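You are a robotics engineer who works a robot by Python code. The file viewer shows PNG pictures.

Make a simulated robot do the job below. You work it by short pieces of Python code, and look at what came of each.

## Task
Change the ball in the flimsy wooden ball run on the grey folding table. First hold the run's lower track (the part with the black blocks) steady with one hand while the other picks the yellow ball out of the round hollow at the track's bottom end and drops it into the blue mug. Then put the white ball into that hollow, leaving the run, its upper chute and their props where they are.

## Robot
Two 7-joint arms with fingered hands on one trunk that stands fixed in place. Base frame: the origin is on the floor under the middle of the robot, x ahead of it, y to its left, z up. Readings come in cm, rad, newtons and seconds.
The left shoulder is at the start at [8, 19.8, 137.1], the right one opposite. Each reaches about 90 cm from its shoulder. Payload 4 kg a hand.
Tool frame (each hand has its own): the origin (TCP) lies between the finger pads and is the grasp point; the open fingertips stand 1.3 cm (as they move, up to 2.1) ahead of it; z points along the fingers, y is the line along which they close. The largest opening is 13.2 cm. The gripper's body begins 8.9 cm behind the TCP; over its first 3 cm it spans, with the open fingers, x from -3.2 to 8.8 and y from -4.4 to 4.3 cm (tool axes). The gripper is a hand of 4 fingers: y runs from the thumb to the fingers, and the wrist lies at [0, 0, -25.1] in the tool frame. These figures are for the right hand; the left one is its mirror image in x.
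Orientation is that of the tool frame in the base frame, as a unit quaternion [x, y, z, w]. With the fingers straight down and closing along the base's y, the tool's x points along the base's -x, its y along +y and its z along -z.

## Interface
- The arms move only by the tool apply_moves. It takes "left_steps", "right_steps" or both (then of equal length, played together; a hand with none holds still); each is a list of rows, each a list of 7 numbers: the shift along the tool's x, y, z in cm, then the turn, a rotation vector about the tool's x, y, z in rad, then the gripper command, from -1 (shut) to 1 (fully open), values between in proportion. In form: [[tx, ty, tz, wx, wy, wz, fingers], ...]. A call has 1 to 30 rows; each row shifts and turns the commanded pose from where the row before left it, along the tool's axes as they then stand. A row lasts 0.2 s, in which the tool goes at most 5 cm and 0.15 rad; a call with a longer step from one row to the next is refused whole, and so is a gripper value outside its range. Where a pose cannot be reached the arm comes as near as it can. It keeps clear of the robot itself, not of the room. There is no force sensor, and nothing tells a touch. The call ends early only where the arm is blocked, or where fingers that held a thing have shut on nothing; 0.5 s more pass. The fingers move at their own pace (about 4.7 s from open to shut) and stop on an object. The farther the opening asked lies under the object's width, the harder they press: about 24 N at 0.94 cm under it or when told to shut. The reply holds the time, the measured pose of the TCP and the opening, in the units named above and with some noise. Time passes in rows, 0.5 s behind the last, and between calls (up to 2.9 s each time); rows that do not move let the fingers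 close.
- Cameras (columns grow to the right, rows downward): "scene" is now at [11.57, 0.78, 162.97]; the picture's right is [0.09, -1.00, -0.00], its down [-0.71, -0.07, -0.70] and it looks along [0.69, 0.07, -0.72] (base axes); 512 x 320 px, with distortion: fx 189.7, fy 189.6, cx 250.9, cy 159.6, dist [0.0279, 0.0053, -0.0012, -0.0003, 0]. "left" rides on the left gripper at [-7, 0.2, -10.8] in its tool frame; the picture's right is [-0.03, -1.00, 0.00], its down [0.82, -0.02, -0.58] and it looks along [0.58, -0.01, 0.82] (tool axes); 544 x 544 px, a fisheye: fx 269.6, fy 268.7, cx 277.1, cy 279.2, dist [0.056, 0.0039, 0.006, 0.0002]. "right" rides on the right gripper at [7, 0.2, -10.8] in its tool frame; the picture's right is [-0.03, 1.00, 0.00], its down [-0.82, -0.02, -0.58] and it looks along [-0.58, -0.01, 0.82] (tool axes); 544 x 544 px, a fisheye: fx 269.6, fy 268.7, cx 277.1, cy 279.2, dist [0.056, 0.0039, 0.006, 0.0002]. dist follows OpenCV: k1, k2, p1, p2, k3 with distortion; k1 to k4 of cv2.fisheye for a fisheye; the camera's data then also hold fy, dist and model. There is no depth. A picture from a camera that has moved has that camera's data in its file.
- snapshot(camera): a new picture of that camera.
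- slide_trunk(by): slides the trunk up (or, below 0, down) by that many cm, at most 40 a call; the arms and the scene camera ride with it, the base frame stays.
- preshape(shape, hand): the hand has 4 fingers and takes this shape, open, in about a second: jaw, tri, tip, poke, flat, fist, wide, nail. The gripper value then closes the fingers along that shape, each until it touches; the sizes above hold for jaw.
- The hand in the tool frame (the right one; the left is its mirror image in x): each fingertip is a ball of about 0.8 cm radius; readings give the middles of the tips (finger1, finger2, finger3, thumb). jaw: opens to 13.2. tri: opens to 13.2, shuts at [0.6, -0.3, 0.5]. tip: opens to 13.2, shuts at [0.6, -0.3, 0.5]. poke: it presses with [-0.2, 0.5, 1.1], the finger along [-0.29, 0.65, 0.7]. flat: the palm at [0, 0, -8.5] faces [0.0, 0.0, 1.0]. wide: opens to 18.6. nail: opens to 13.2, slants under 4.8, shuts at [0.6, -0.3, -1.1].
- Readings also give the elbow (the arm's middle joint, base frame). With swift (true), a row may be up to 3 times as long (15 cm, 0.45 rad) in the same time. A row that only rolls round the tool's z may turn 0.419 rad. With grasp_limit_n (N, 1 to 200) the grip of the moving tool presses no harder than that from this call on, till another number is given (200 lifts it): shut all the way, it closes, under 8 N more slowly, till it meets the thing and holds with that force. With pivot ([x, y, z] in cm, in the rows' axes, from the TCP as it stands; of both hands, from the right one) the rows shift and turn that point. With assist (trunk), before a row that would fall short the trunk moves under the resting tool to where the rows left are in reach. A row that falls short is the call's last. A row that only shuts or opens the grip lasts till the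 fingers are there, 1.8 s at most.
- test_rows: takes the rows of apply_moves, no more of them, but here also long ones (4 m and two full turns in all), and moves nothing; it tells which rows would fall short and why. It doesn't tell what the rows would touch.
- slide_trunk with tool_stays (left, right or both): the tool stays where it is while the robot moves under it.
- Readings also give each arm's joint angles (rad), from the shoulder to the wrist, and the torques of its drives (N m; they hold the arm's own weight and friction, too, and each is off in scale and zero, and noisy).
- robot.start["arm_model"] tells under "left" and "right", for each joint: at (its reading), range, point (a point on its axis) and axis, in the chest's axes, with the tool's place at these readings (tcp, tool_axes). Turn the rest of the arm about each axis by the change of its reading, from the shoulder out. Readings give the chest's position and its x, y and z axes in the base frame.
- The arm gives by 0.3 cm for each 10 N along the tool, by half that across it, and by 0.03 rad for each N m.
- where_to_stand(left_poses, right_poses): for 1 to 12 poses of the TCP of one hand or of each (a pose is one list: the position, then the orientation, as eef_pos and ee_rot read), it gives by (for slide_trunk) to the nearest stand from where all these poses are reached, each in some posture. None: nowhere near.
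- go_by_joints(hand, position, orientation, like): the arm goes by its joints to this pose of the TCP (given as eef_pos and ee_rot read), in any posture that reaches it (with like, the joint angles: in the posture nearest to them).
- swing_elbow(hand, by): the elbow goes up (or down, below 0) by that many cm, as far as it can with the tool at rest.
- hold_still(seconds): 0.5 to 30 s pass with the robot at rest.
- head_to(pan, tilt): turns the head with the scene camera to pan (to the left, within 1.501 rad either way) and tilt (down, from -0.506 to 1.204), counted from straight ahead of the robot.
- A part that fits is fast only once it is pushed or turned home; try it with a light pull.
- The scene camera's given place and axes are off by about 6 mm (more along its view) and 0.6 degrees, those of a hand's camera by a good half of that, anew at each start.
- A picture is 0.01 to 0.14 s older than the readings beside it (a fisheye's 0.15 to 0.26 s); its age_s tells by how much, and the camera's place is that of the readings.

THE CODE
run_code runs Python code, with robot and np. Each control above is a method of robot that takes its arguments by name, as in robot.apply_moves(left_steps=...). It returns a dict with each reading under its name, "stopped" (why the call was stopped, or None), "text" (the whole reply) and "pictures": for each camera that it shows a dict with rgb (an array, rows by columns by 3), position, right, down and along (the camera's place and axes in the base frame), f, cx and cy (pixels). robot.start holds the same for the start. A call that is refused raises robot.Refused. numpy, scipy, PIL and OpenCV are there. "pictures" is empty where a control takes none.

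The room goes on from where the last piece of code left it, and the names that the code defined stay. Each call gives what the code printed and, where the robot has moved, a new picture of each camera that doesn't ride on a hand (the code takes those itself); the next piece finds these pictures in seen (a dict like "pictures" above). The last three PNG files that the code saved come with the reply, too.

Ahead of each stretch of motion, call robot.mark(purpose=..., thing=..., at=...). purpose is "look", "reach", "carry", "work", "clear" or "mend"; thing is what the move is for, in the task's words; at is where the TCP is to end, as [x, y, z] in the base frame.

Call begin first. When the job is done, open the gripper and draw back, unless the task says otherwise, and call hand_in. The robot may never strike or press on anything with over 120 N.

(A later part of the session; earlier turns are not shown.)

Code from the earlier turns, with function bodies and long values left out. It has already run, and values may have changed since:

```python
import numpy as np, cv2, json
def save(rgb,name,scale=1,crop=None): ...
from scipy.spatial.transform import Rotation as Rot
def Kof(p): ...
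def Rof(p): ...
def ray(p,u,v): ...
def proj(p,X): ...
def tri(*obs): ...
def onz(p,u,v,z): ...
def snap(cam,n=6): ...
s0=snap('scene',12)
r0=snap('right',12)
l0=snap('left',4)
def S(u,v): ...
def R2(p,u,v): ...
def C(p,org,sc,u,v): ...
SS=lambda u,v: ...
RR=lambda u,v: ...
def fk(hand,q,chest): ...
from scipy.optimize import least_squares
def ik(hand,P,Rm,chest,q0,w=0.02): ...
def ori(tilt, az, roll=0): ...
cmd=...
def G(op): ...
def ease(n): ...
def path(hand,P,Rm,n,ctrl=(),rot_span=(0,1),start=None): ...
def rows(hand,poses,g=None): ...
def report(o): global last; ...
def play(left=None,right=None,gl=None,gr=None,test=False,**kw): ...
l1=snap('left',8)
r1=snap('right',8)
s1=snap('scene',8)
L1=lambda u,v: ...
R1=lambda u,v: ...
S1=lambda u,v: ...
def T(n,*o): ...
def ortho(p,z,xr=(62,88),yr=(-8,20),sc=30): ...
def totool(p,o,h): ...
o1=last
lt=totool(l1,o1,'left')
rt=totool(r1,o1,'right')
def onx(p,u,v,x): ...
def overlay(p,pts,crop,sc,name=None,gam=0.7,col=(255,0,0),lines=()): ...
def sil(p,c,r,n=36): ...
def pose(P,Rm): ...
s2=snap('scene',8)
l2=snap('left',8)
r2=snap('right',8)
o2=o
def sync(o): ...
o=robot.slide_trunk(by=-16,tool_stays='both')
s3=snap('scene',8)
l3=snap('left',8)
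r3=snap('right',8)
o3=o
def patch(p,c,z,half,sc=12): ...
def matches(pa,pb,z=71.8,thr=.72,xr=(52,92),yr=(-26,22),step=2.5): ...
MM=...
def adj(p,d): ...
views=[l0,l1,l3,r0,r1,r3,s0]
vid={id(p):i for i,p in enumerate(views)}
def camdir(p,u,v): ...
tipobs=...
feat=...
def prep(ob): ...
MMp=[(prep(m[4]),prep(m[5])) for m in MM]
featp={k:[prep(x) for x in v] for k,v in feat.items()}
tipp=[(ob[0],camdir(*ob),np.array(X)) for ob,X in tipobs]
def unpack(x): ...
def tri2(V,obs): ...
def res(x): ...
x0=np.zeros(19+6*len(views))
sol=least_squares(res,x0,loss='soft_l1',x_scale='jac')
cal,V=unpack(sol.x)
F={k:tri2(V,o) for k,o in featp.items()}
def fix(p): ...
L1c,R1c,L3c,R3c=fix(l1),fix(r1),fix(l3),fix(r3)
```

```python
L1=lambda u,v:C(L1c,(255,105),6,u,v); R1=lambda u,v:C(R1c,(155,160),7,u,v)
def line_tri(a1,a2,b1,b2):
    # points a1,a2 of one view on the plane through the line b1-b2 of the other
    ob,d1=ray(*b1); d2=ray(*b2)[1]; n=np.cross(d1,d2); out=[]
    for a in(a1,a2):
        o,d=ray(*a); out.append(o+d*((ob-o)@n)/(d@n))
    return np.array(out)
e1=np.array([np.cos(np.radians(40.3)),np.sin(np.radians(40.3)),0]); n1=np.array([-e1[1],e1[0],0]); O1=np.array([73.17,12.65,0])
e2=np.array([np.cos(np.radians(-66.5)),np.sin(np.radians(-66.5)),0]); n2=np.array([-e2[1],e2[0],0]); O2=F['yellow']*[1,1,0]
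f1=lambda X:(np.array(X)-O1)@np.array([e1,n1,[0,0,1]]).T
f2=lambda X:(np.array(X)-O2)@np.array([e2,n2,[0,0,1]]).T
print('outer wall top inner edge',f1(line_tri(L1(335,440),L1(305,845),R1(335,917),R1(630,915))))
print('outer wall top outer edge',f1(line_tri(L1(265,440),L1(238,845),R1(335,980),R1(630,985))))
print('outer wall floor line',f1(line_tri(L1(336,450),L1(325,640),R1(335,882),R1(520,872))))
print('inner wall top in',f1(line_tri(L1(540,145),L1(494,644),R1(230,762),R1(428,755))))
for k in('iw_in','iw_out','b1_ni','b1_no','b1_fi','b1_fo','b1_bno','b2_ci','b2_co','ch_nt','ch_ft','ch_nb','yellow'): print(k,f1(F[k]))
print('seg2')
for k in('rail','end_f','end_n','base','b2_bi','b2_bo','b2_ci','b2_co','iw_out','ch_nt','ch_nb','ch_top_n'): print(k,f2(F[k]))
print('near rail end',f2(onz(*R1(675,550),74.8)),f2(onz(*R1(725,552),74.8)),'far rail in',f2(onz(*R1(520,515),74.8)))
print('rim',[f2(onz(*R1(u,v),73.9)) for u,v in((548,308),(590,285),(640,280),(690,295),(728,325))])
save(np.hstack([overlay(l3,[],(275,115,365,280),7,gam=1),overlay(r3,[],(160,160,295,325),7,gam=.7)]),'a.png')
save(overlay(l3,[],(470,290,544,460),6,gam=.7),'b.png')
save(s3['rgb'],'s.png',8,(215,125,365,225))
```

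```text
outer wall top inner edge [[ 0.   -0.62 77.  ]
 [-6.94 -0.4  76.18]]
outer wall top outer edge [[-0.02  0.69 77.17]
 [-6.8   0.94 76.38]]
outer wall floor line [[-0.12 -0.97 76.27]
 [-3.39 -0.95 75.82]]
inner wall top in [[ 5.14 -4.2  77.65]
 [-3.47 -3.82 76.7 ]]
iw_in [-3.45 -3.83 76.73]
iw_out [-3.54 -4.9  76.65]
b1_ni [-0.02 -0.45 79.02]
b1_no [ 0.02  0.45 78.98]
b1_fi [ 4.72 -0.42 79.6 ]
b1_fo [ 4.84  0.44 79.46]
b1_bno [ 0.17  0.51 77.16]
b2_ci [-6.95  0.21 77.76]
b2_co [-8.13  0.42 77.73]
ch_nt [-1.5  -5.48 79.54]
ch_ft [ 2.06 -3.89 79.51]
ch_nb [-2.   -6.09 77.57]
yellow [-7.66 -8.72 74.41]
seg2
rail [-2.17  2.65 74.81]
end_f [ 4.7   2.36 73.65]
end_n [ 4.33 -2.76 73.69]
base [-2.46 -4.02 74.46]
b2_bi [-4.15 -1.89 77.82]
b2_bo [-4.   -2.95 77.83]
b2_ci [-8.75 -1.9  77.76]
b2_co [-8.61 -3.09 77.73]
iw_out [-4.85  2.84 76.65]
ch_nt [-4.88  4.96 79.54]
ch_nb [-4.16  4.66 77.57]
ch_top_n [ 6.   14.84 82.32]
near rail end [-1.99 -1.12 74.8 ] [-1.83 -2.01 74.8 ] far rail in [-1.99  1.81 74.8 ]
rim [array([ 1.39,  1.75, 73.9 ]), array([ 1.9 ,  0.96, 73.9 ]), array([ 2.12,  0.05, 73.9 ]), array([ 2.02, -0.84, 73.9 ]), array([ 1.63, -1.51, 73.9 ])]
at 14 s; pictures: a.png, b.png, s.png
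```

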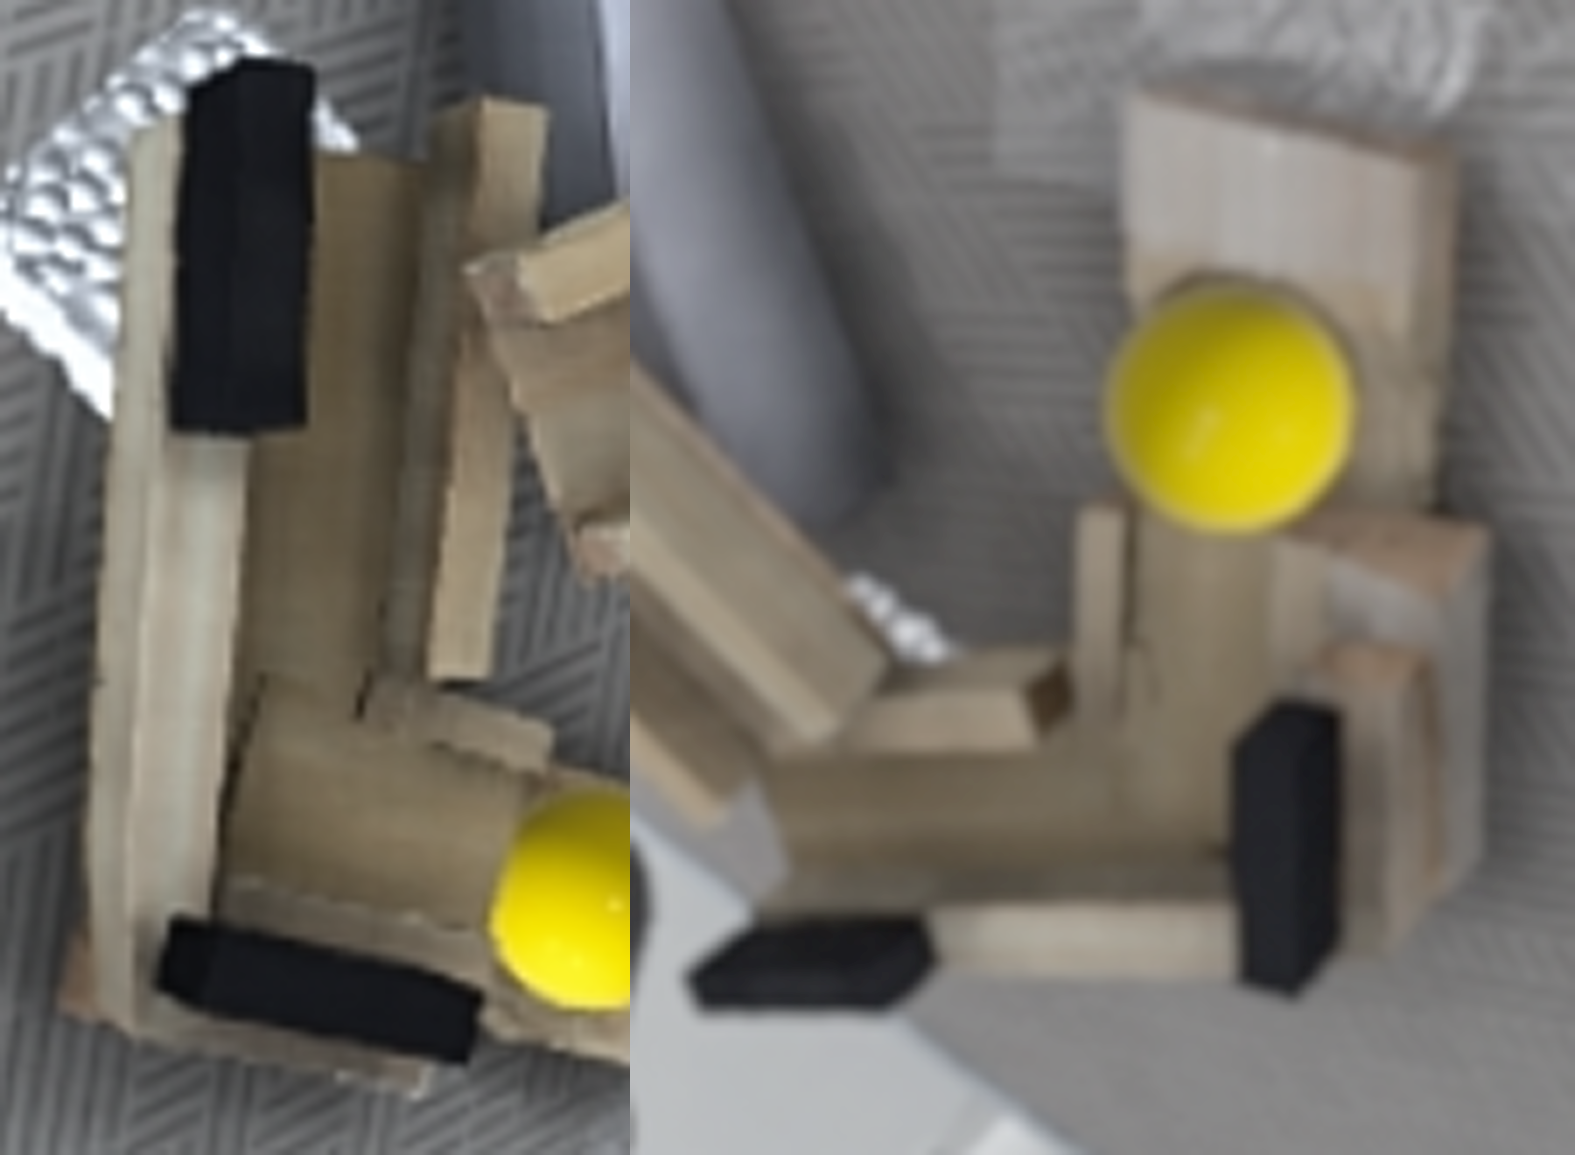

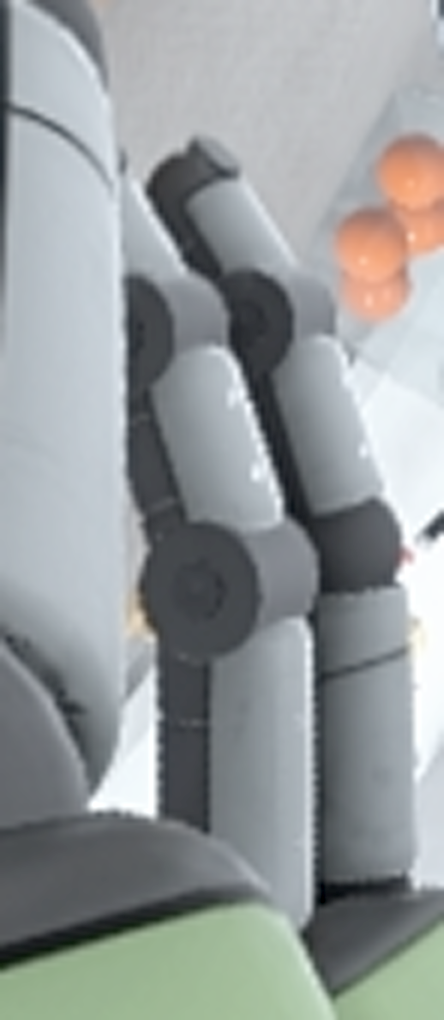

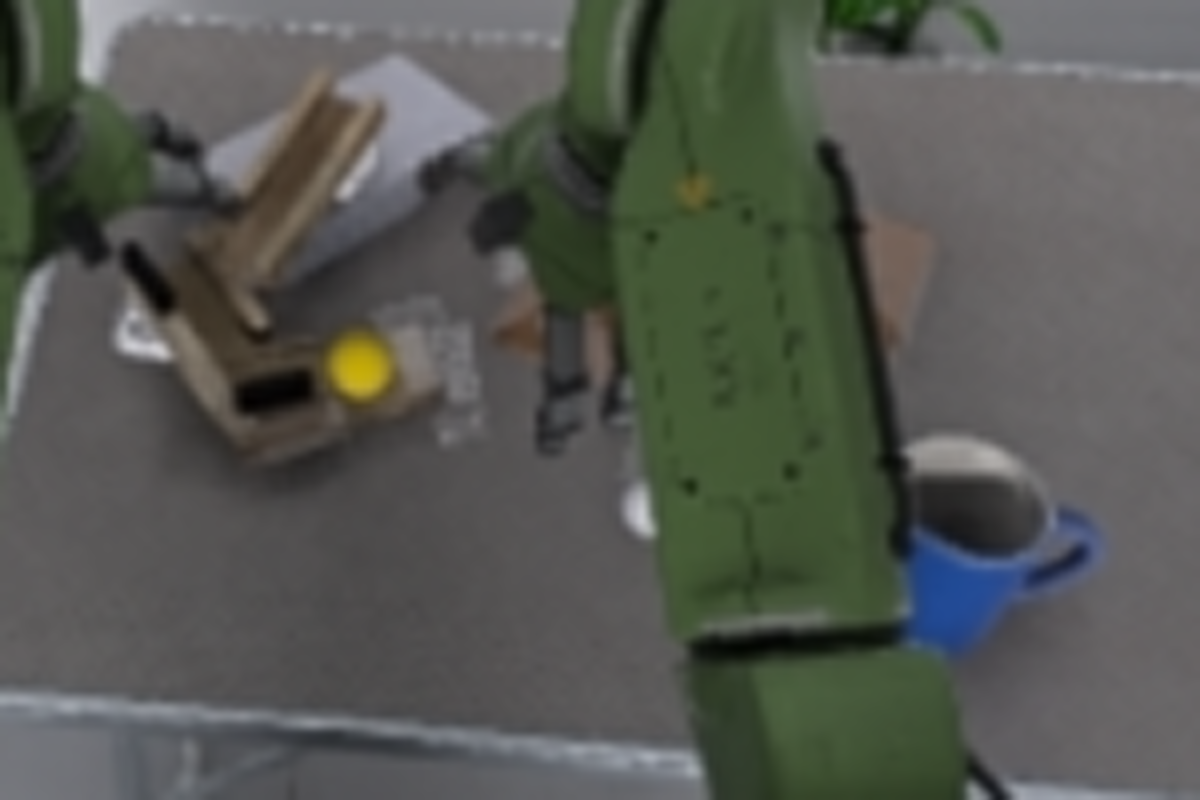

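```python
b1top=np.mean([F[k] for k in('b1_ni','b1_no','b1_fi','b1_fo')],0)
RL=ori(13,40.3,40.3)
tipL=b1top+e1*0.09+[0,0,-0.82]
PLg=tipL-RL[:,2]*0.75
print(b1top,tipL,PLg)
RRg=ori(12,30,118)
PRg=F['yellow']+e2*0.9-RRg[:,2]*2.2
SL=9.5
PL1=PLg-RL[:,2]*4.3+[0,0,SL]; PR1=PRg-RRg[:,2]*6.5+[0,0,SL]
print(PL1,PR1)
pl=path('left',PL1,RL,18); pr=path('right',PR1,RRg,18)
play(pl,pr,G(2.8),G(5.6),test=True)
```

```text
[74.99 14.2  79.26] [75.06 14.26 78.44] [74.93 14.15 79.17]
[74.19 13.52 92.86] [71.76 -0.69 92.42]
left_steps 18 0.853036513265265 0.027970186927520794
right_steps 18 0.7989338289623396 0.017291082052616563
every row is in reach
left fingertips at the last pose, as now bent (base frame): [[70.9, 20.4, 92.8], [68.2, 18.1, 92.0], [77.8, 6.8, 91.9], [80.5, 9.1, 92.8]]
right fingertips at the last pose, as now bent (base frame): [[66.3, -5.7, 90.5], [64.6, -2.5, 90.5], [77.4, 4.3, 93.6], [79.1, 1.1, 93.6]]
at 14 s; pictures: scene
```

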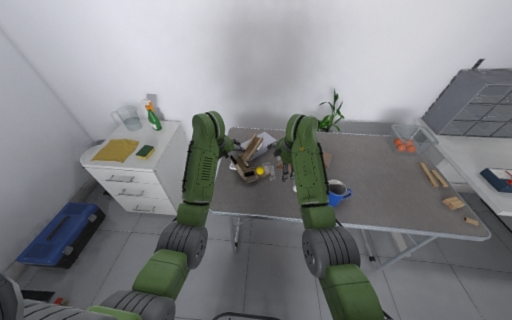

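```python
PR1=np.array([72.0,-2.5,92.4])
pl=path('left',PL1,RL,17); pr=path('right',PR1,RRg,17)
robot.mark(purpose='reach',thing="the run's lower track (left hand) and the yellow ball (right hand)",at=[float(x) for x in PLg.round(1)])
o4=play(pl,pr,G(2.8),G(5.6))
l4=snap('left',8); r4=snap('right',8); l4['cam']='left'; r4['cam']='right'
L4c,R4c=fix(l4),fix(r4)
pts=np.array(list(F.values()))
overlay(L4c,np.vstack([pts,sil(L4c,F['yellow'],2)]),(0,0,544,544),2,'l.png',gam=.9)
_=overlay(R4c,np.vstack([pts,sil(R4c,F['yellow'],2),sil(R4c,F['white'],2)]),(0,0,544,544),2,'r.png',gam=.8)
```

```text
t 18.9 stopped None chest [0.62, 0.04, 119.61]
left [74.18, 13.6, 92.78] err [-0.01  0.08 -0.08] rot err deg [-0.02  0.02  0.11] open 2.77 q [-0.159, 1.093, 0.264, 0.522, 2.229, 2.136, -1.485]
   tips [[-1.84, 2.16, 0.56], [1.85, 2.17, 0.44], [1.81, -2.21, 0.51], [-1.84, -2.13, 0.47]] tau [0.79, 22.92, 14.47, 7.01, -0.17, -0.44, -0.11]
right [72.09, -2.62, 92.48] err [ 0.09 -0.12  0.08] rot err deg [-0.1  -0.09 -0.22] open 5.6 q [-0.244, 0.932, 0.531, 0.421, 2.499, 2.063, -0.925]
   tips [[1.79, 3.57, 0.55], [-1.81, 3.57, 0.46], [-1.8, -3.65, 0.55], [1.88, -3.55, 0.43]] tau [1.12, 22.98, 14.47, 7.36, 0.13, -0.16, 0.02]
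at 19 s; pictures: scene, l.png, r.png
```

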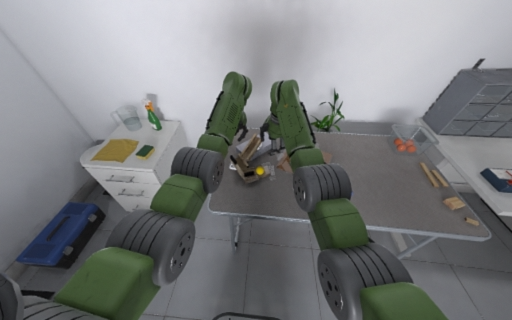

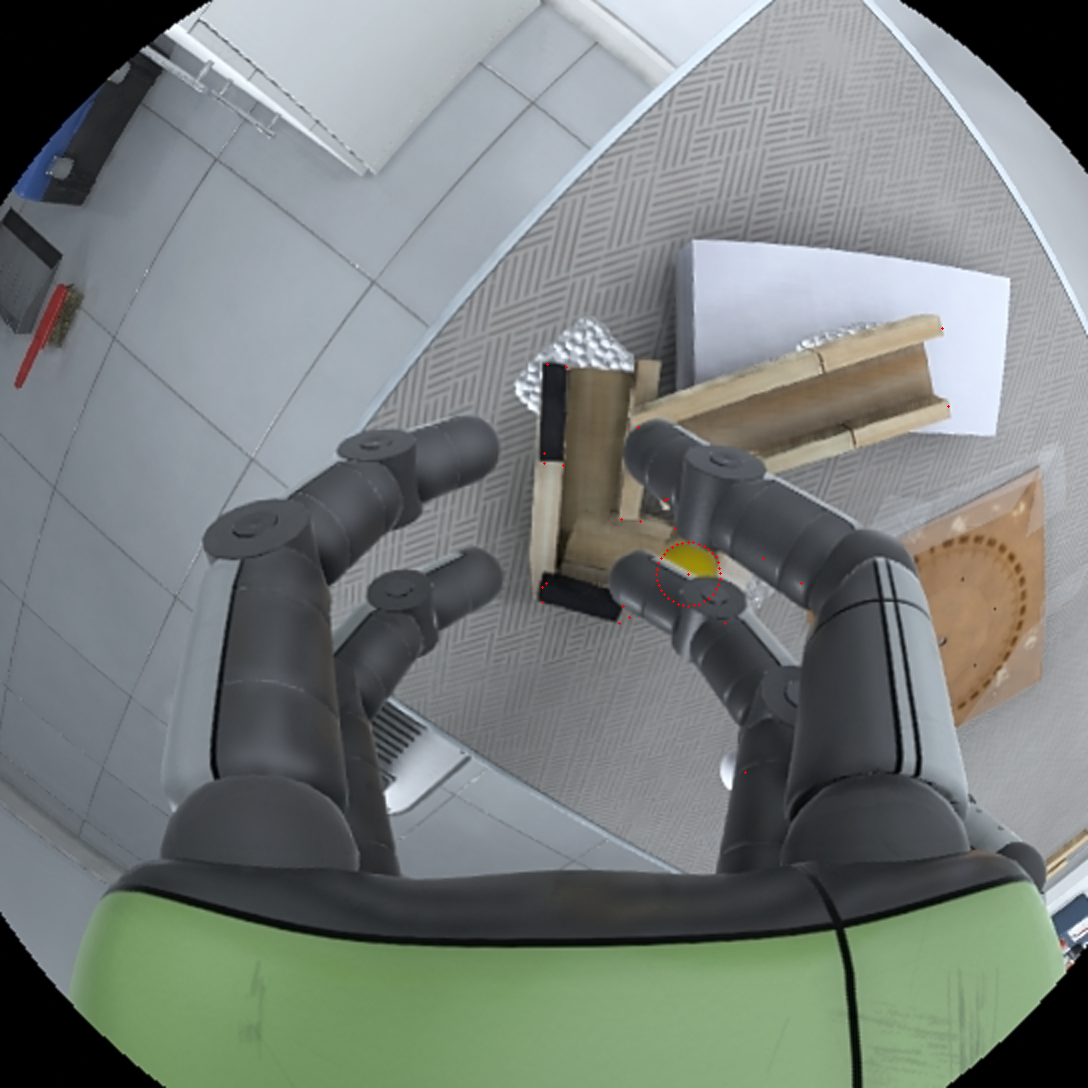

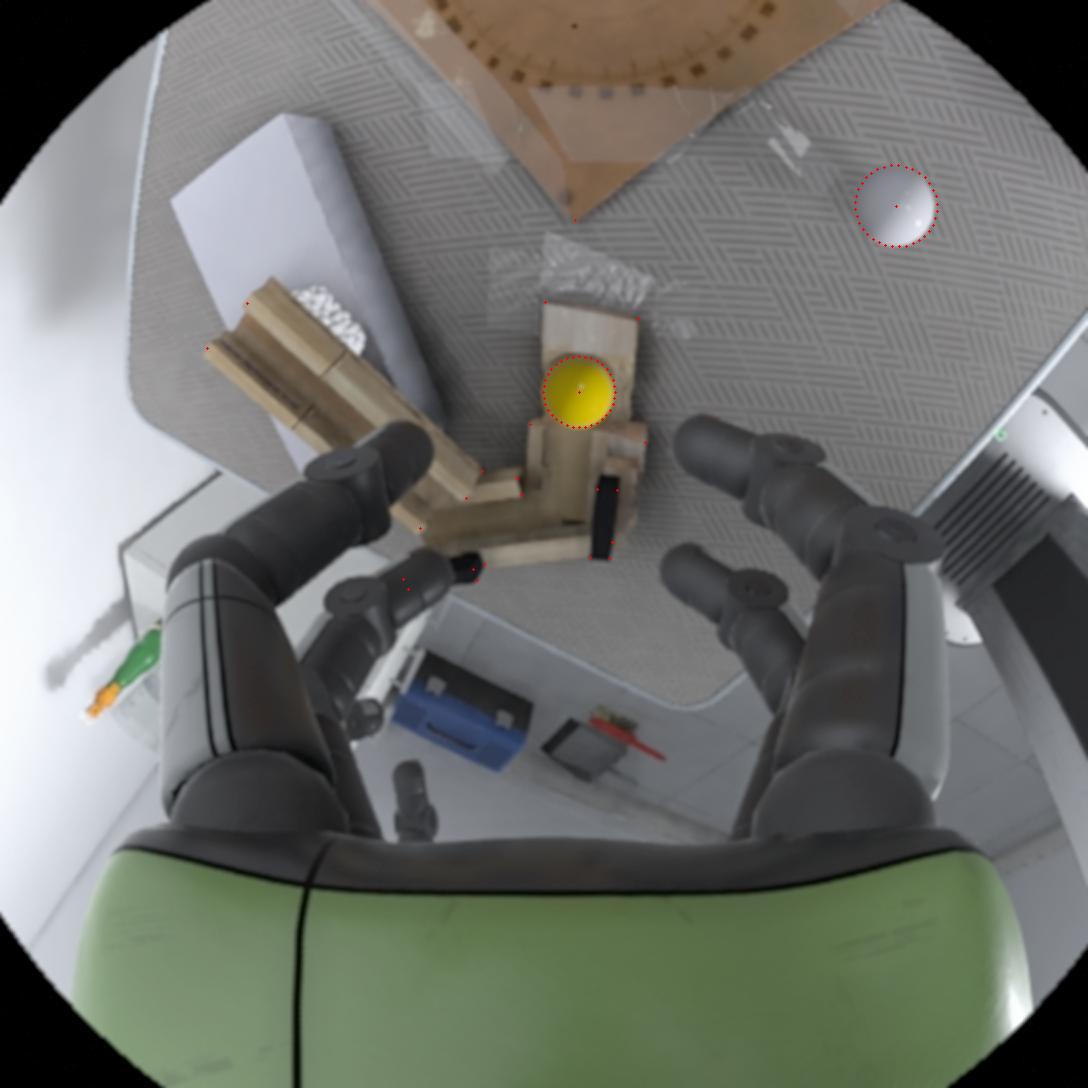

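```python
lt4=totool(L4c,o4,'left'); rt4=totool(R4c,o4,'right')
print('L DIP',onx(*R2(lt4,376,445),-2.7),onx(*R2(lt4,724,461),-2.7),'far',onx(*R2(lt4,399,590),.9),'PIP',onx(*R2(lt4,256,527),-2.8))
print('R DIP',onx(*R2(rt4,786,448),2.7),onx(*R2(rt4,346,464),2.7),'far',onx(*R2(rt4,757,589),-.9),'PIP',onx(*R2(rt4,898,534),2.8))
def tipsW(o,h): return np.array(o[h+'_fingertips'])@Rot.from_quat(o[h+'_ee_rot']).as_matrix().T+o[h+'_eef_pos']
overlay(L4c,np.vstack([pts,sil(L4c,F['yellow'],2)]+[sil(L4c,c,.8) for c in tipsW(o4,'left')]),(210,165,390,320),7,'l.png',gam=.8)
_=overlay(R4c,np.vstack([pts,sil(R4c,F['yellow'],2)]+[sil(R4c,c,.8) for c in tipsW(o4,'right')]),(180,140,370,310),7,'r.png',gam=.8)
```

```text
L DIP [-2.7   3.6  -1.27] [-2.7  -3.09 -1.62] far [ 0.9   3.6  -1.26] PIP [-2.8   4.59 -4.46]
R DIP [ 2.7   4.53 -1.96] [ 2.7  -3.71 -2.36] far [-0.9   4.69 -1.76] PIP [ 2.8   5.14 -5.13]
at 19 s; pictures: l.png, r.png
```

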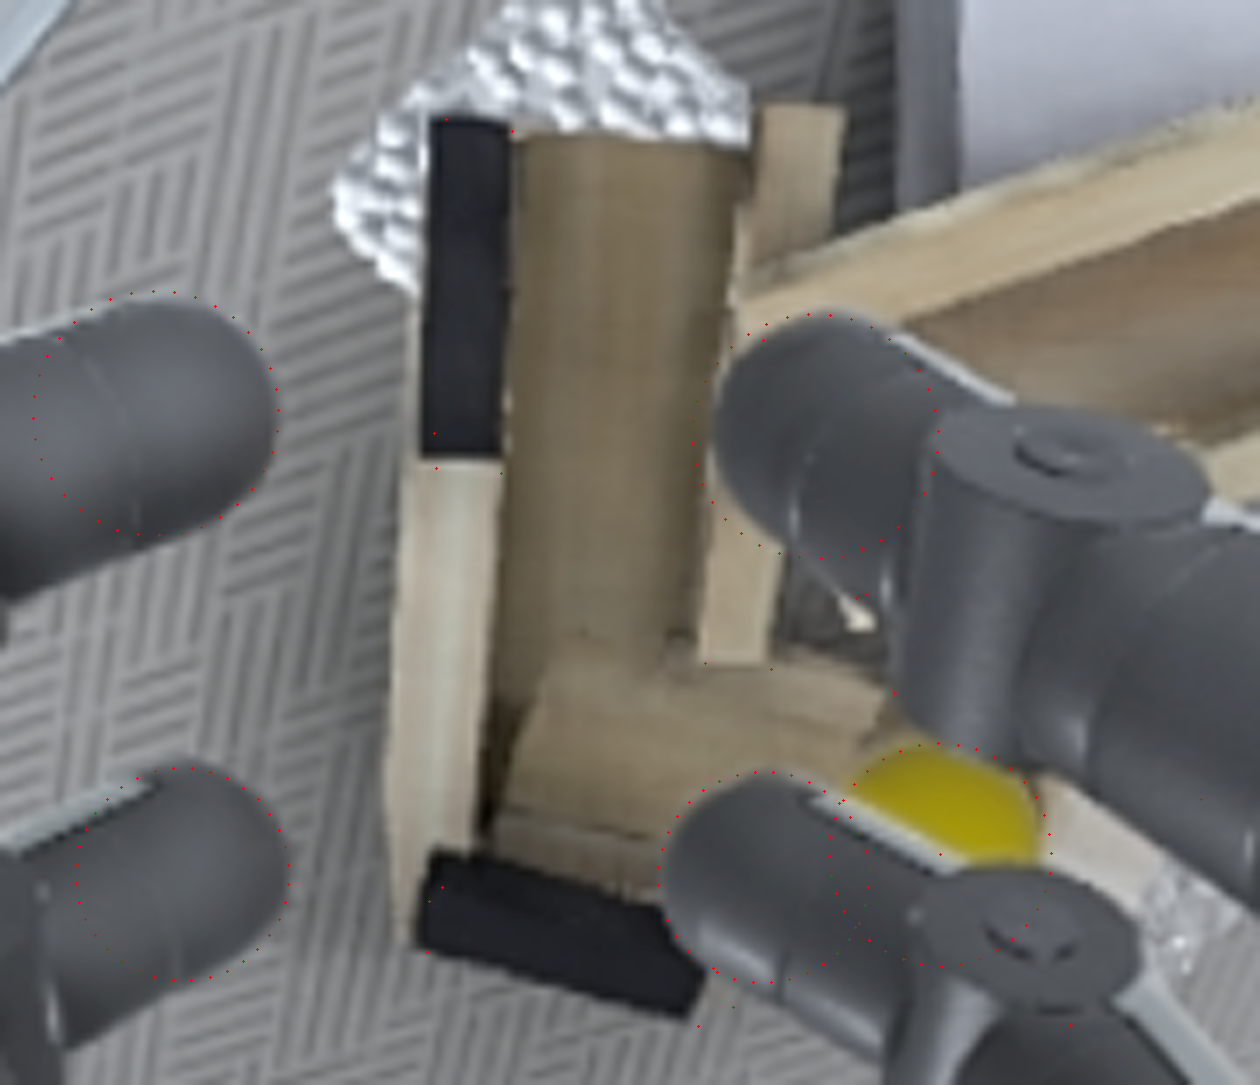

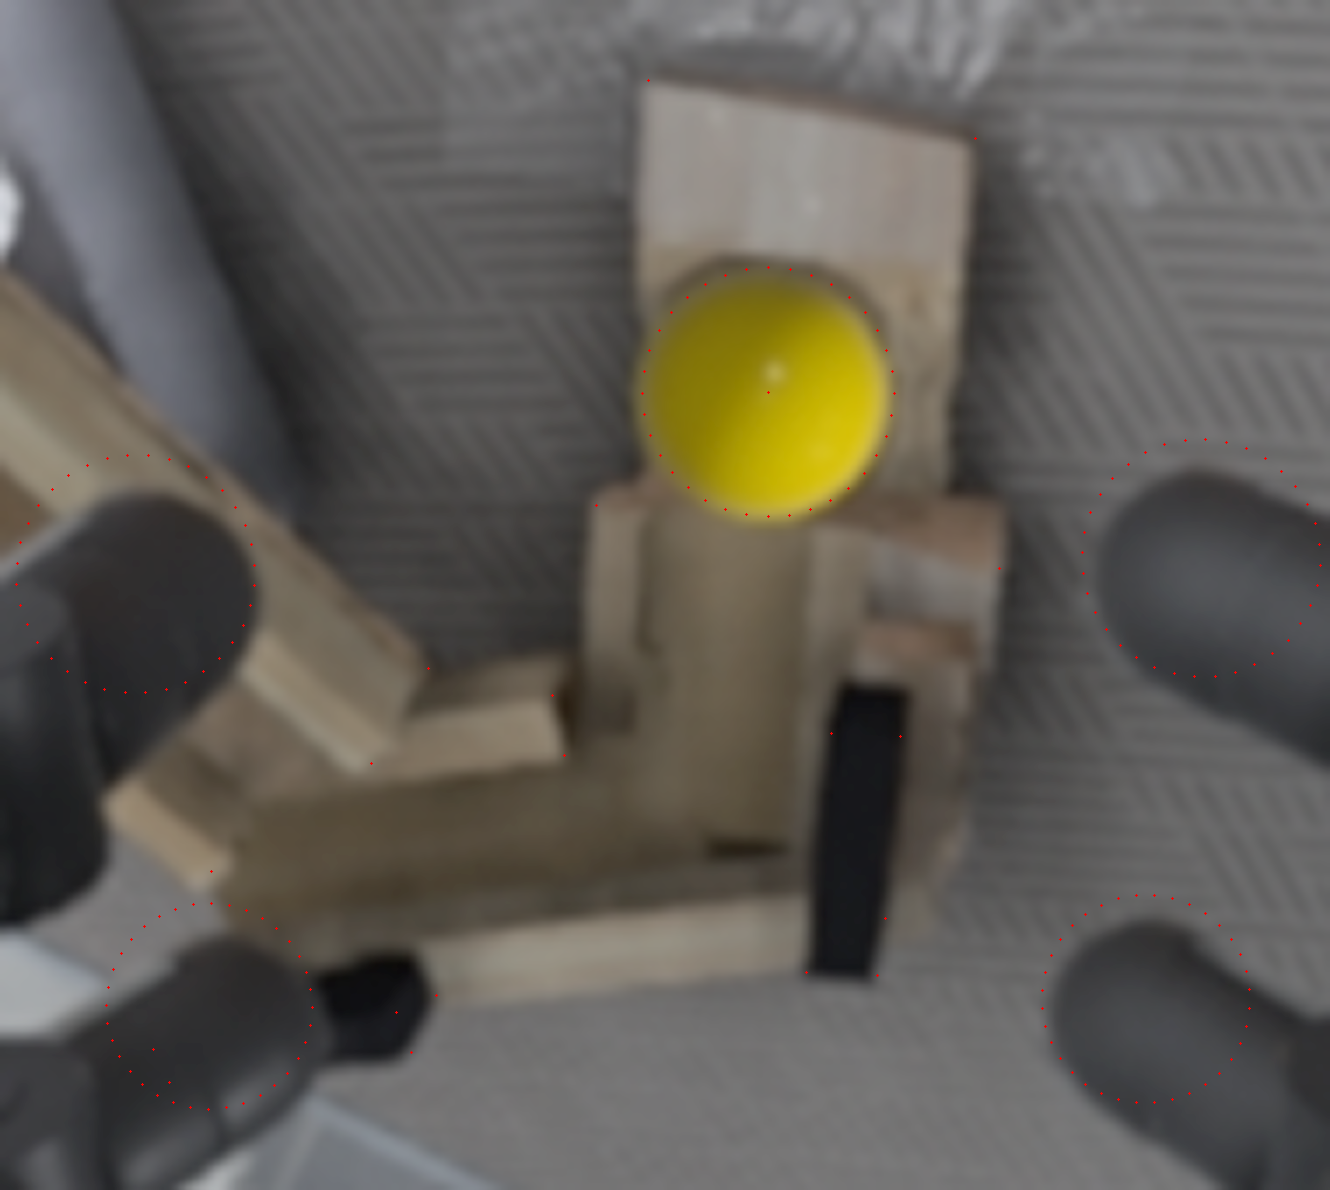

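```python
print(lt4['position'],rt4['position'])
for i in range(3):
    o=robot.snapshot(camera='right'); print(o.get('t'),o.get('right_eef_pos'),o.get('right_ee_rot'),o['pictures']['right']['position'],o['pictures']['right']['along'],o.get('right_fingertips'))
print(o.keys())
for p,oo,h in((l0,robot.start,'left'),(l1,o1,'left'),(l2,o2,'left'),(l3,o3,'left'),(l4,o4,'left'),(r0,robot.start,'right'),(r1,o1,'right'),(r2,o2,'right'),(r3,o3,'right'),(r4,o4,'right')):
    q=totool(p,oo,h); print(h,q['position'],(q['right']*100),(q['along']*100))
```

```text
[ -6.78   0.28 -10.73] [  6.66   0.22 -11.02]
None None None [ 73.07  -9.9  102.92] [-0.11  0.6  -0.79] None
None None None [ 73.07  -9.9  102.92] [-0.11  0.6  -0.79] None
None None None [ 73.07  -9.9  102.92] [-0.11  0.6  -0.79] None
dict_keys(['stopped', 'text', 'taken', 'pictures'])
left [ -7.04   0.11 -10.79] [ -2.51 -99.97  -0.01] [57.57 -1.45 81.76]
left [ -7.07   0.13 -10.86] [ -2.57 -99.96  -0.07] [57.87 -1.55 81.55]
left [ -7.04   0.17 -10.72] [ -2.48 -99.97   0.01] [57.85 -1.44 81.56]
left [ -7.02  -0.02 -10.74] [ -2.51 -99.97   0.2 ] [57.95 -1.3  81.48]
left [ -7.1    0.05 -10.84] [ -2.44 -99.97  -0.01] [57.7  -1.42 81.66]
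right [  7.01   0.02 -11.03] [-2.53 99.97  0.13] [-57.54  -1.56  81.78]
right [  7.05   0.2  -10.81] [-2.55 99.96 -0.37] [-57.72  -1.17  81.66]
right [  7.08   0.14 -10.79] [-2.57 99.96 -0.11] [-57.76  -1.4   81.62]
right [  7.09   0.07 -10.96] [-2.67 99.97 -0.06] [-57.74  -1.5   81.63]
right [  6.84   0.29 -10.77] [-2.57 99.97  0.29] [-57.76  -1.7   81.61]
at 19 s; pictures: none, as the robot has not moved
```

```python
def nominal(p,sg):
    q=dict(p); q['position']=np.array([7.03*sg,0.16,-10.82]); q['right']=np.array([-0.0254,sg*0.9997,0]); q['along']=np.array([-0.5773*sg,-0.0146,0.8164]); q['down']=np.cross(q['along'],q['right']); return q
NL,NR=nominal(l4,-1),nominal(r4,1)
tipobs=[(C(NL,(60,200),5,350,122),[-1.8,7.4,.5]),(C(NL,(60,200),5,427,427),[1.8,7.4,.5]),(C(NL,(380,200),5,243,165),[-1.8,-7.4,.5]),(C(NL,(380,200),5,142,457),[1.8,-7.4,.5]),
        (C(NR,(60,200),5,353,157),[1.8,-7.4,.5]),(C(NR,(60,200),5,447,445),[-1.8,-7.4,.5]),(C(NR,(380,200),5,215,122),[1.8,7.4,.5]),(C(NR,(380,200),5,137,420),[-1.8,7.4,.5]),
        (C(NL,(210,165),7,160,418),[-1.8,2.18,.5]),(C(NL,(210,165),7,188,866),[1.8,2.18,.5]),(C(NL,(210,165),7,828,428),[-1.8,-2.18,.5]),(C(NL,(210,165),7,768,875),[1.8,-2.18,.5]),
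        (C(NR,(180,140),7,148,604),[1.8,-3.6,.5]),(C(NR,(180,140),7,230,1039),[-1.8,-3.6,.5]),(C(NR,(180,140),7,1209,582),[1.8,3.6,.5]),(C(NR,(180,140),7,1152,1022),[-1.8,3.6,.5])]
tipp=[(ob[0],camdir(*ob),np.array(X)) for ob,X in tipobs]
views=[l0,l1,l3,r0,r1,r3,s0,l4,r4]; vid={id(p):i for i,p in enumerate(views)}
L4=lambda u,v:C(l4,(210,165),7,u,v); R4=lambda u,v:C(r4,(180,140),7,u,v)
l1_=lambda u,v:C(l1,(255,105),6,u,v); r1_=lambda u,v:C(r1,(155,160),7,u,v)
add={'yellow':[R4(763,397)],'white':[R2(r4,896,206)],'mat':[R2(r4,575,219)],'iw_in':[L4(698,660),R4(562,757)],'iw_out':[L4(768,663),R4(549,702)],
'b1_ni':[L4(502,428)],'b1_no':[L4(422,428)],'b1_fi':[L4(510,122)],'b1_fo':[L4(431,117)],'b1_bno':[L4(421,456)],
'b2_ci':[R4(809,977)],'b2_co':[R4(873,981)],'b2_bo':[L4(690,1019)],'rail':[R4(593,507)],'end_f':[R4(643,84)],'end_n':[R4(972,142)],'base':[R4(997,570)],
'ch_nt':[R4(365,768)],'ch_nb':[R4(425,667)]}
for k,v in add.items(): feat[k]=feat[k]+v
feat['nrail_in']=[r1_(675,550),R4(812,527)]; feat['nrail_out']=[r1_(725,552),R4(870,533)]; feat['frail_in']=[r1_(520,515),R4(645,508)]
feat['iw_fi']=[l1_(540,145),L4(765,102)]; feat['iw_fo']=[l1_(597,152),L4(845,106)]
feat['nwall_top']=[r1_(800,700),R4(945,662)]
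MM2=MM+matches(l1,l4,72.05,.8,step=4)+matches(r1,r4,72.05,.8,step=4)+matches(l4,r4,72.05,.7)
MMp=[(prep(m[4]),prep(m[5])) for m in MM2]; featp={k:[prep(x) for x in v] for k,v in feat.items()}
x0=np.zeros(19+6*len(views)); x0[18]=72
sol=least_squares(res,x0,loss='soft_l1',x_scale='jac')
cal,V=unpack(sol.x); print('table',sol.x[18],'cost',sol.cost,len(sol.fun))
for k,v in cal.items(): print(k,v[:3],np.degrees(v[3:]))
for i in range(len(views)): print(i,sol.x[19+6*i:22+6*i],np.degrees(sol.x[22+6*i:25+6*i]))
print('tip res',sol.fun[72:120])
F={k:tri2(V,o) for k,o in featp.items()}
for k,v in F.items(): print(k,v,f1(v)[:2],f2(v)[:2])
NLc,NRc=adj(NL,cal['left']),adj(NR,cal['right'])
def toolpose(pc):
    N=NLc if pc['cam']=='left' else NRc
    Rm=Rof(pc)@Rof(N).T; return pc['position']-Rm@N['position'],Rm
for p,h in((l4,'left'),(r4,'right')):
    P,Rm=toolpose(fix(p)); print(h,P-cmd[h][0],np.degrees(Rot.from_matrix(Rm@cmd[h][1].T).as_rotvec()))
```

```text
table 72.06822863854283 cost 108.47727915965612 703
left [-0.18  0.2   0.25] [-0.04  0.31 -0.17]
right [-0.03  0.27 -0.1 ] [-0.22  0.24 -0.13]
scene [0.28 0.04 0.07] [-0.13  0.47 -0.14]
0 [-0.02  0.05 -0.  ] [-0.06 -0.02  0.04]
1 [ 0.02 -0.01  0.06] [ 0.08  0.02 -0.05]
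2 [-0.02 -0.03 -0.  ] [-0.03 -0.03  0.01]
3 [ 0.01  0.01 -0.  ] [-0.04  0.03 -0.  ]
4 [-0.04  0.08  0.  ] [-0.05 -0.22 -0.06]
5 [ 0.04 -0.03  0.  ] [ 0.03  0.15 -0.04]
6 [0. 0. 0.] [-0.    0.01 -0.  ]
7 [0.02 0.04 0.01] [-0.02  0.09 -0.02]
8 [-0.01 -0.   -0.  ] [ 0.01 -0.01  0.06]
tip res [ 1.63 -1.03 -0.07  0.34  0.54 -0.6  -0.55 -0.74 -0.27 -0.38  0.49  0.63
  0.14  0.21  0.2   0.26 -1.   -0.46  1.37  1.25 -0.19  0.29 -0.66  0.63
  0.03  0.69 -0.13 -0.03  1.43 -0.21 -0.5  -0.85  0.03  0.18  0.67  0.01
 -0.44  0.72  0.04 -0.42 -1.42 -0.77  0.14  0.8  -0.18 -0.4  -1.37  0.11]
yellow [72.97  1.07 74.41] [-7.64 -8.7 ] [-0.02  0.01]
white [ 64.41 -16.28  74.1 ] [-25.39 -16.4 ] [ 12.48 -14.75]
mat [77.77 -6.95 72.19] [ -9.17 -17.92] [9.25 1.22]
iw_in [73.01  7.5  76.72] [-3.45 -3.82] [-5.9   2.61]
iw_out [73.65  6.64 76.67] [-3.52 -4.89] [-4.86  2.86]
b1_ni [73.64 12.45 78.83] [ 0.23 -0.46] [-10.19   5.17]
b1_no [73.03 13.21 78.81] [0.25 0.52] [-11.13   4.9 ]
b1_fi [77.09 15.39 79.58] [ 4.76 -0.44] [-11.52   9.5 ]
b1_fo [76.56 16.15 79.47] [4.84 0.48] [-12.42   9.31]
b1_bno [72.85 13.05 77.31] [0.01 0.51] [-11.06   4.68]
b2_bi [69.59  4.1  77.82] [-8.26 -4.2 ] [-4.15 -1.88]
b2_bo [68.68  3.56 77.8 ] [-9.31 -4.03] [-4.01 -2.93]
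b2_ci [67.7   8.31 77.78] [-6.98  0.23] [-8.76 -1.94]
b2_co [66.7   7.74 77.75] [-8.11  0.44] [-8.64 -3.08]
b2_bco [66.78  7.77 75.97] [-8.03  0.42] [-8.64 -2.99]
rail [74.54  4.1  74.8 ] [-4.49 -7.41] [-2.17  2.66]
end_f [77.   -2.3  73.65] [ -6.75 -13.88] [4.68 2.37]
end_n [72.15 -4.01 73.69] [-11.55 -12.05] [ 4.31 -2.76]
ch_nt [75.58  7.52 79.54] [-1.48 -5.47] [-4.9   4.98]
ch_ft [77.26 11.03 79.51] [ 2.07 -3.88] [-7.44  7.92]
ch_nb [75.61  6.71 77.55] [-1.98 -6.11] [-4.14  4.68]
base [68.3   1.69 74.46] [-10.81  -5.2 ] [-2.46 -4.03]
ch_top_n [88.99  1.47 82.32] [  4.83 -18.75] [ 5.99 14.86]
ch_top_f [90.93  4.7  82.5 ] [  8.4  -17.55] [ 3.81 17.93]
nrail_in [71.23  2.62 74.52] [-7.97 -6.39] [-2.14 -0.97]
nrail_out [70.41  2.11 74.61] [-8.92 -6.25] [-2.   -1.92]
frail_in [73.78  3.57 74.9 ] [-5.41 -7.32] [-1.99  1.76]
iw_fi [79.79 12.84 77.71] [ 5.17 -4.13] [-8.1  10.96]
iw_fo [80.54 11.98 77.7 ] [ 5.19 -5.28] [-7.01 11.31]
nwall_top [68.18  3.46 74.81] [-9.75 -3.78] [-4.13 -3.43]
left [ 0.1  -0.01 -0.03] [-0.07 -0.03  0.1 ]
right [-0.07  0.01  0.02] [-0.01 -0.19 -0.29]
at 19 s; pictures: none, as the robot has not moved
```

```python
L1c,R1c,L4c,R4c=fix(l1),fix(r1),fix(l4),fix(r4)
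L1=lambda u,v:C(L1c,(255,105),6,u,v); R1=lambda u,v:C(R1c,(155,160),7,u,v)
L4=lambda u,v:C(L4c,(210,165),7,u,v); R4=lambda u,v:C(R4c,(180,140),7,u,v)
T('cf_out',L1(570,285),L4(737,300),R4(196,888),R1(100,835)); T('cf_in',L1(603,335),R4(235,862),R1(125,812))
T('cn_in',L1(657,520),R4(355,772),R1(203,750)); T('cn_out',L1(678,560),R4(388,745),R1(228,728))
for k in('cf_out','cf_in','cn_in','cn_out'): print(k,f1(F[k]))
for z in(77.4,77.8): print('floor corner',f1(onz(*L1(528,297),z)))
cd=F['ch_top_n']-F['cn_in']; cd/=np.linalg.norm(cd)
def grid(a,b,dz,L=8):
    return np.array([a+(b-a)*s_+cd*t+[0,0,-h] for s_ in np.linspace(0,1,max(3,int(np.linalg.norm(b-a)/.2))) for t in np.arange(0,L,.2) for h in dz])
chute=np.vstack([grid(F['cf_out'],F['cf_in'],np.arange(0,2.1,.25)),grid(F['cn_in'],F['cn_out'],np.arange(0,2.1,.25)),grid(F['cf_in'],F['cn_in'],[1.3])])
def fingers(op,sg):
    y=op/2+.8; out=[]
    for x,s_,th in((1.8,1,0),(-1.8,1,0),(-1.8,-1,0),(1.8,-1,1)):
        D=(1.3+.83*y,-1.6) if th else (1.8+.81*y,-1.02-.12*y); Pp=(3.25+.6*y,-4.9 if th else -4.1-.15*y)
        out.append(np.array([[x*sg,s_*a,b] for a,b in((y,.5),D,Pp,(2.5,-9.2))]))
    return out
def segd(X,a,b):
    t=np.clip((X-a)@(b-a)/np.sum((b-a)**2),0,1); return np.linalg.norm(X-a-t[:,None]*(b-a),axis=1)
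def clear(P,Rm,op,sg,X):
    X=(X-P)@Rm; out=[]
    for f in fingers(op,sg):
        d=[(segd(X,f[i],f[i+1])-r_).min() for i,r_ in enumerate((.8,.85,1.0))]
        for c,r_,hw in((f[1],.82,.92),(f[2],.95,1.02)):
            a=np.abs(X[:,0]-c[0])-hw; b=np.linalg.norm(X[:,1:]-c[1:],axis=1)-r_
            d.append((np.hypot(np.maximum(a,0),np.maximum(b,0))+np.minimum(np.maximum(a,b),0)).min())
        out.append(min(d))
    return np.array(out)
for lean in(0,4,7):
  for th in(10,13):
    Rm=Rot.from_rotvec(-e1*np.radians(lean)).as_matrix()@ori(th,40.3,40.3)
    tip=O1+e1*2.35+n1*.03+[0,0,78.5]; P=tip-Rm[:,2]*.5; W=P-Rm[:,2]*25.1
    print(lean,th,'wrist',W,np.linalg.norm(W-[8.5,19.8,110.1]).round(1),[clear(P,Rm,op,-1,chute)[2:] for op in(2.8,2.1,.95)])
```

```text
cf_out [77.43 11.5  79.35] [0.02, 0.03, 0.06, 0.05]
cf_in [77.05 10.55 79.4 ] [0.14, 0.12, 0.09]
cn_in [75.72  7.8  79.43] [0.06, 0.01, 0.06]
cn_out [75.45  7.05 79.42] [0.01, 0.02, 0.01]
cf_out [ 2.51 -3.63 79.35]
cf_in [ 1.6  -4.11 79.4 ]
cn_in [-1.19 -5.35 79.43]
cn_out [-1.89 -5.74 79.42]
floor corner [ 2.56 -4.06 77.4 ]
floor corner [ 2.49 -3.81 77.8 ]
0 10 wrist [ 71.55  11.32 103.71] 63.9 [array([0.33, 0.8 ]), array([0.42, 0.92]), array([0.71, 1.17])]
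0 13 wrist [ 70.55  10.47 103.44] 63.1 [array([0.37, 0.79]), array([0.45, 0.9 ]), array([0.72, 1.16])]
4 10 wrist [ 70.42  12.66 103.65] 62.7 [array([0.47, 1.04]), array([0.58, 1.14]), array([0.87, 1.38])]
4 13 wrist [ 69.43  11.8  103.38] 61.8 [array([0.47, 1.03]), array([0.58, 1.13]), array([0.86, 1.38])]
7 10 wrist [ 69.57  13.66 103.52] 61.7 [array([0.63, 1.21]), array([0.74, 1.31]), array([1.01, 1.54])]
7 13 wrist [ 68.58  12.79 103.26] 60.9 [array([0.62, 1.21]), array([0.73, 1.31]), array([0.99, 1.54])]
at 19 s; pictures: none, as the robot has not moved
```

```python
o=robot.slide_trunk(by=-10)
for h in cmd: cmd[h][0]=cmd[h][0]-[0,0,10]
report(o); o5=o
l5=snap('left',8); r5=snap('right',8); l5['cam']='left'; r5['cam']='right'
L5c,R5c=fix(l5),fix(r5)
pts=np.array(list(F.values()))
overlay(L5c,np.vstack([pts,sil(L5c,F['yellow'],2)]),(190,150,410,380),5,'l.png',gam=.8)
_=overlay(R5c,np.vstack([pts,sil(R5c,F['yellow'],2),sil(R5c,F['white'],2)]),(140,150,380,380),5,'r.png',gam=.8)
print(robot.test_rows(left_steps=[[0,0,0,0,0,0,cmd['left'][2]]],right_steps=[[0,0,0,0,0,0,cmd['right'][2]]])['text'])
for h in('left','right'):
    print('cmd',(np.array(last[h+'_fingertips'])@cmd[h][1].T+cmd[h][0]).round(2).tolist())
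for p,h in((L5c,'left'),(R5c,'right')):
    P,Rm=toolpose(p); print(h,P-cmd[h][0],np.degrees(Rot.from_matrix(Rm@cmd[h][1].T).as_rotvec()))
```

```text
t 20.9 stopped None chest [0.45, 0.05, 109.82]
left [74.28, 13.48, 83.0] err [ 0.09 -0.04  0.14] rot err deg [ 0.06 -0.2   0.1 ] open 2.77 q [-0.161, 1.096, 0.25, 0.532, 2.231, 2.135, -1.482]
   tips [[-1.84, 2.16, 0.56], [1.85, 2.17, 0.44], [1.81, -2.21, 0.51], [-1.84, -2.13, 0.47]] tau [0.75, 23.34, 13.8, 7.0, -0.17, -0.36, -0.12]
right [71.91, -2.5, 82.59] err [-0.09  0.    0.19] rot err deg [ 0.   -0.15 -0.27] open 5.6 q [-0.244, 0.925, 0.534, 0.422, 2.501, 2.059, -0.923]
   tips [[1.79, 3.57, 0.55], [-1.81, 3.57, 0.46], [-1.8, -3.65, 0.55], [1.88, -3.55, 0.43]] tau [1.09, 23.44, 14.15, 6.98, 0.31, -0.28, 0.04]
every row is in reach
left fingertips at the last pose, as now bent (base frame): [[74.3, 16.4, 82.8], [71.6, 14.1, 82.0], [74.4, 10.8, 82.0], [77.1, 13.0, 82.8]]
right fingertips at the last pose, as now bent (base frame): [[69.8, -5.7, 81.2], [68.1, -2.5, 81.2], [74.3, 0.8, 82.7], [76.0, -2.4, 82.7]]
cmd [[74.26, 16.41, 82.73], [71.49, 14.08, 82.02], [74.36, 10.77, 81.96], [77.02, 13.13, 82.82]]
cmd [[69.86, -5.66, 81.11], [68.15, -2.49, 81.22], [74.41, 0.82, 82.63], [76.03, -2.49, 82.7]]
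left [ 0.1  -0.1   0.21] [ 0.   -0.14  0.1 ]
right [-0.05 -0.08  0.12] [-0.04 -0.19 -0.36]
at 21 s; pictures: scene, l.png, r.png
```

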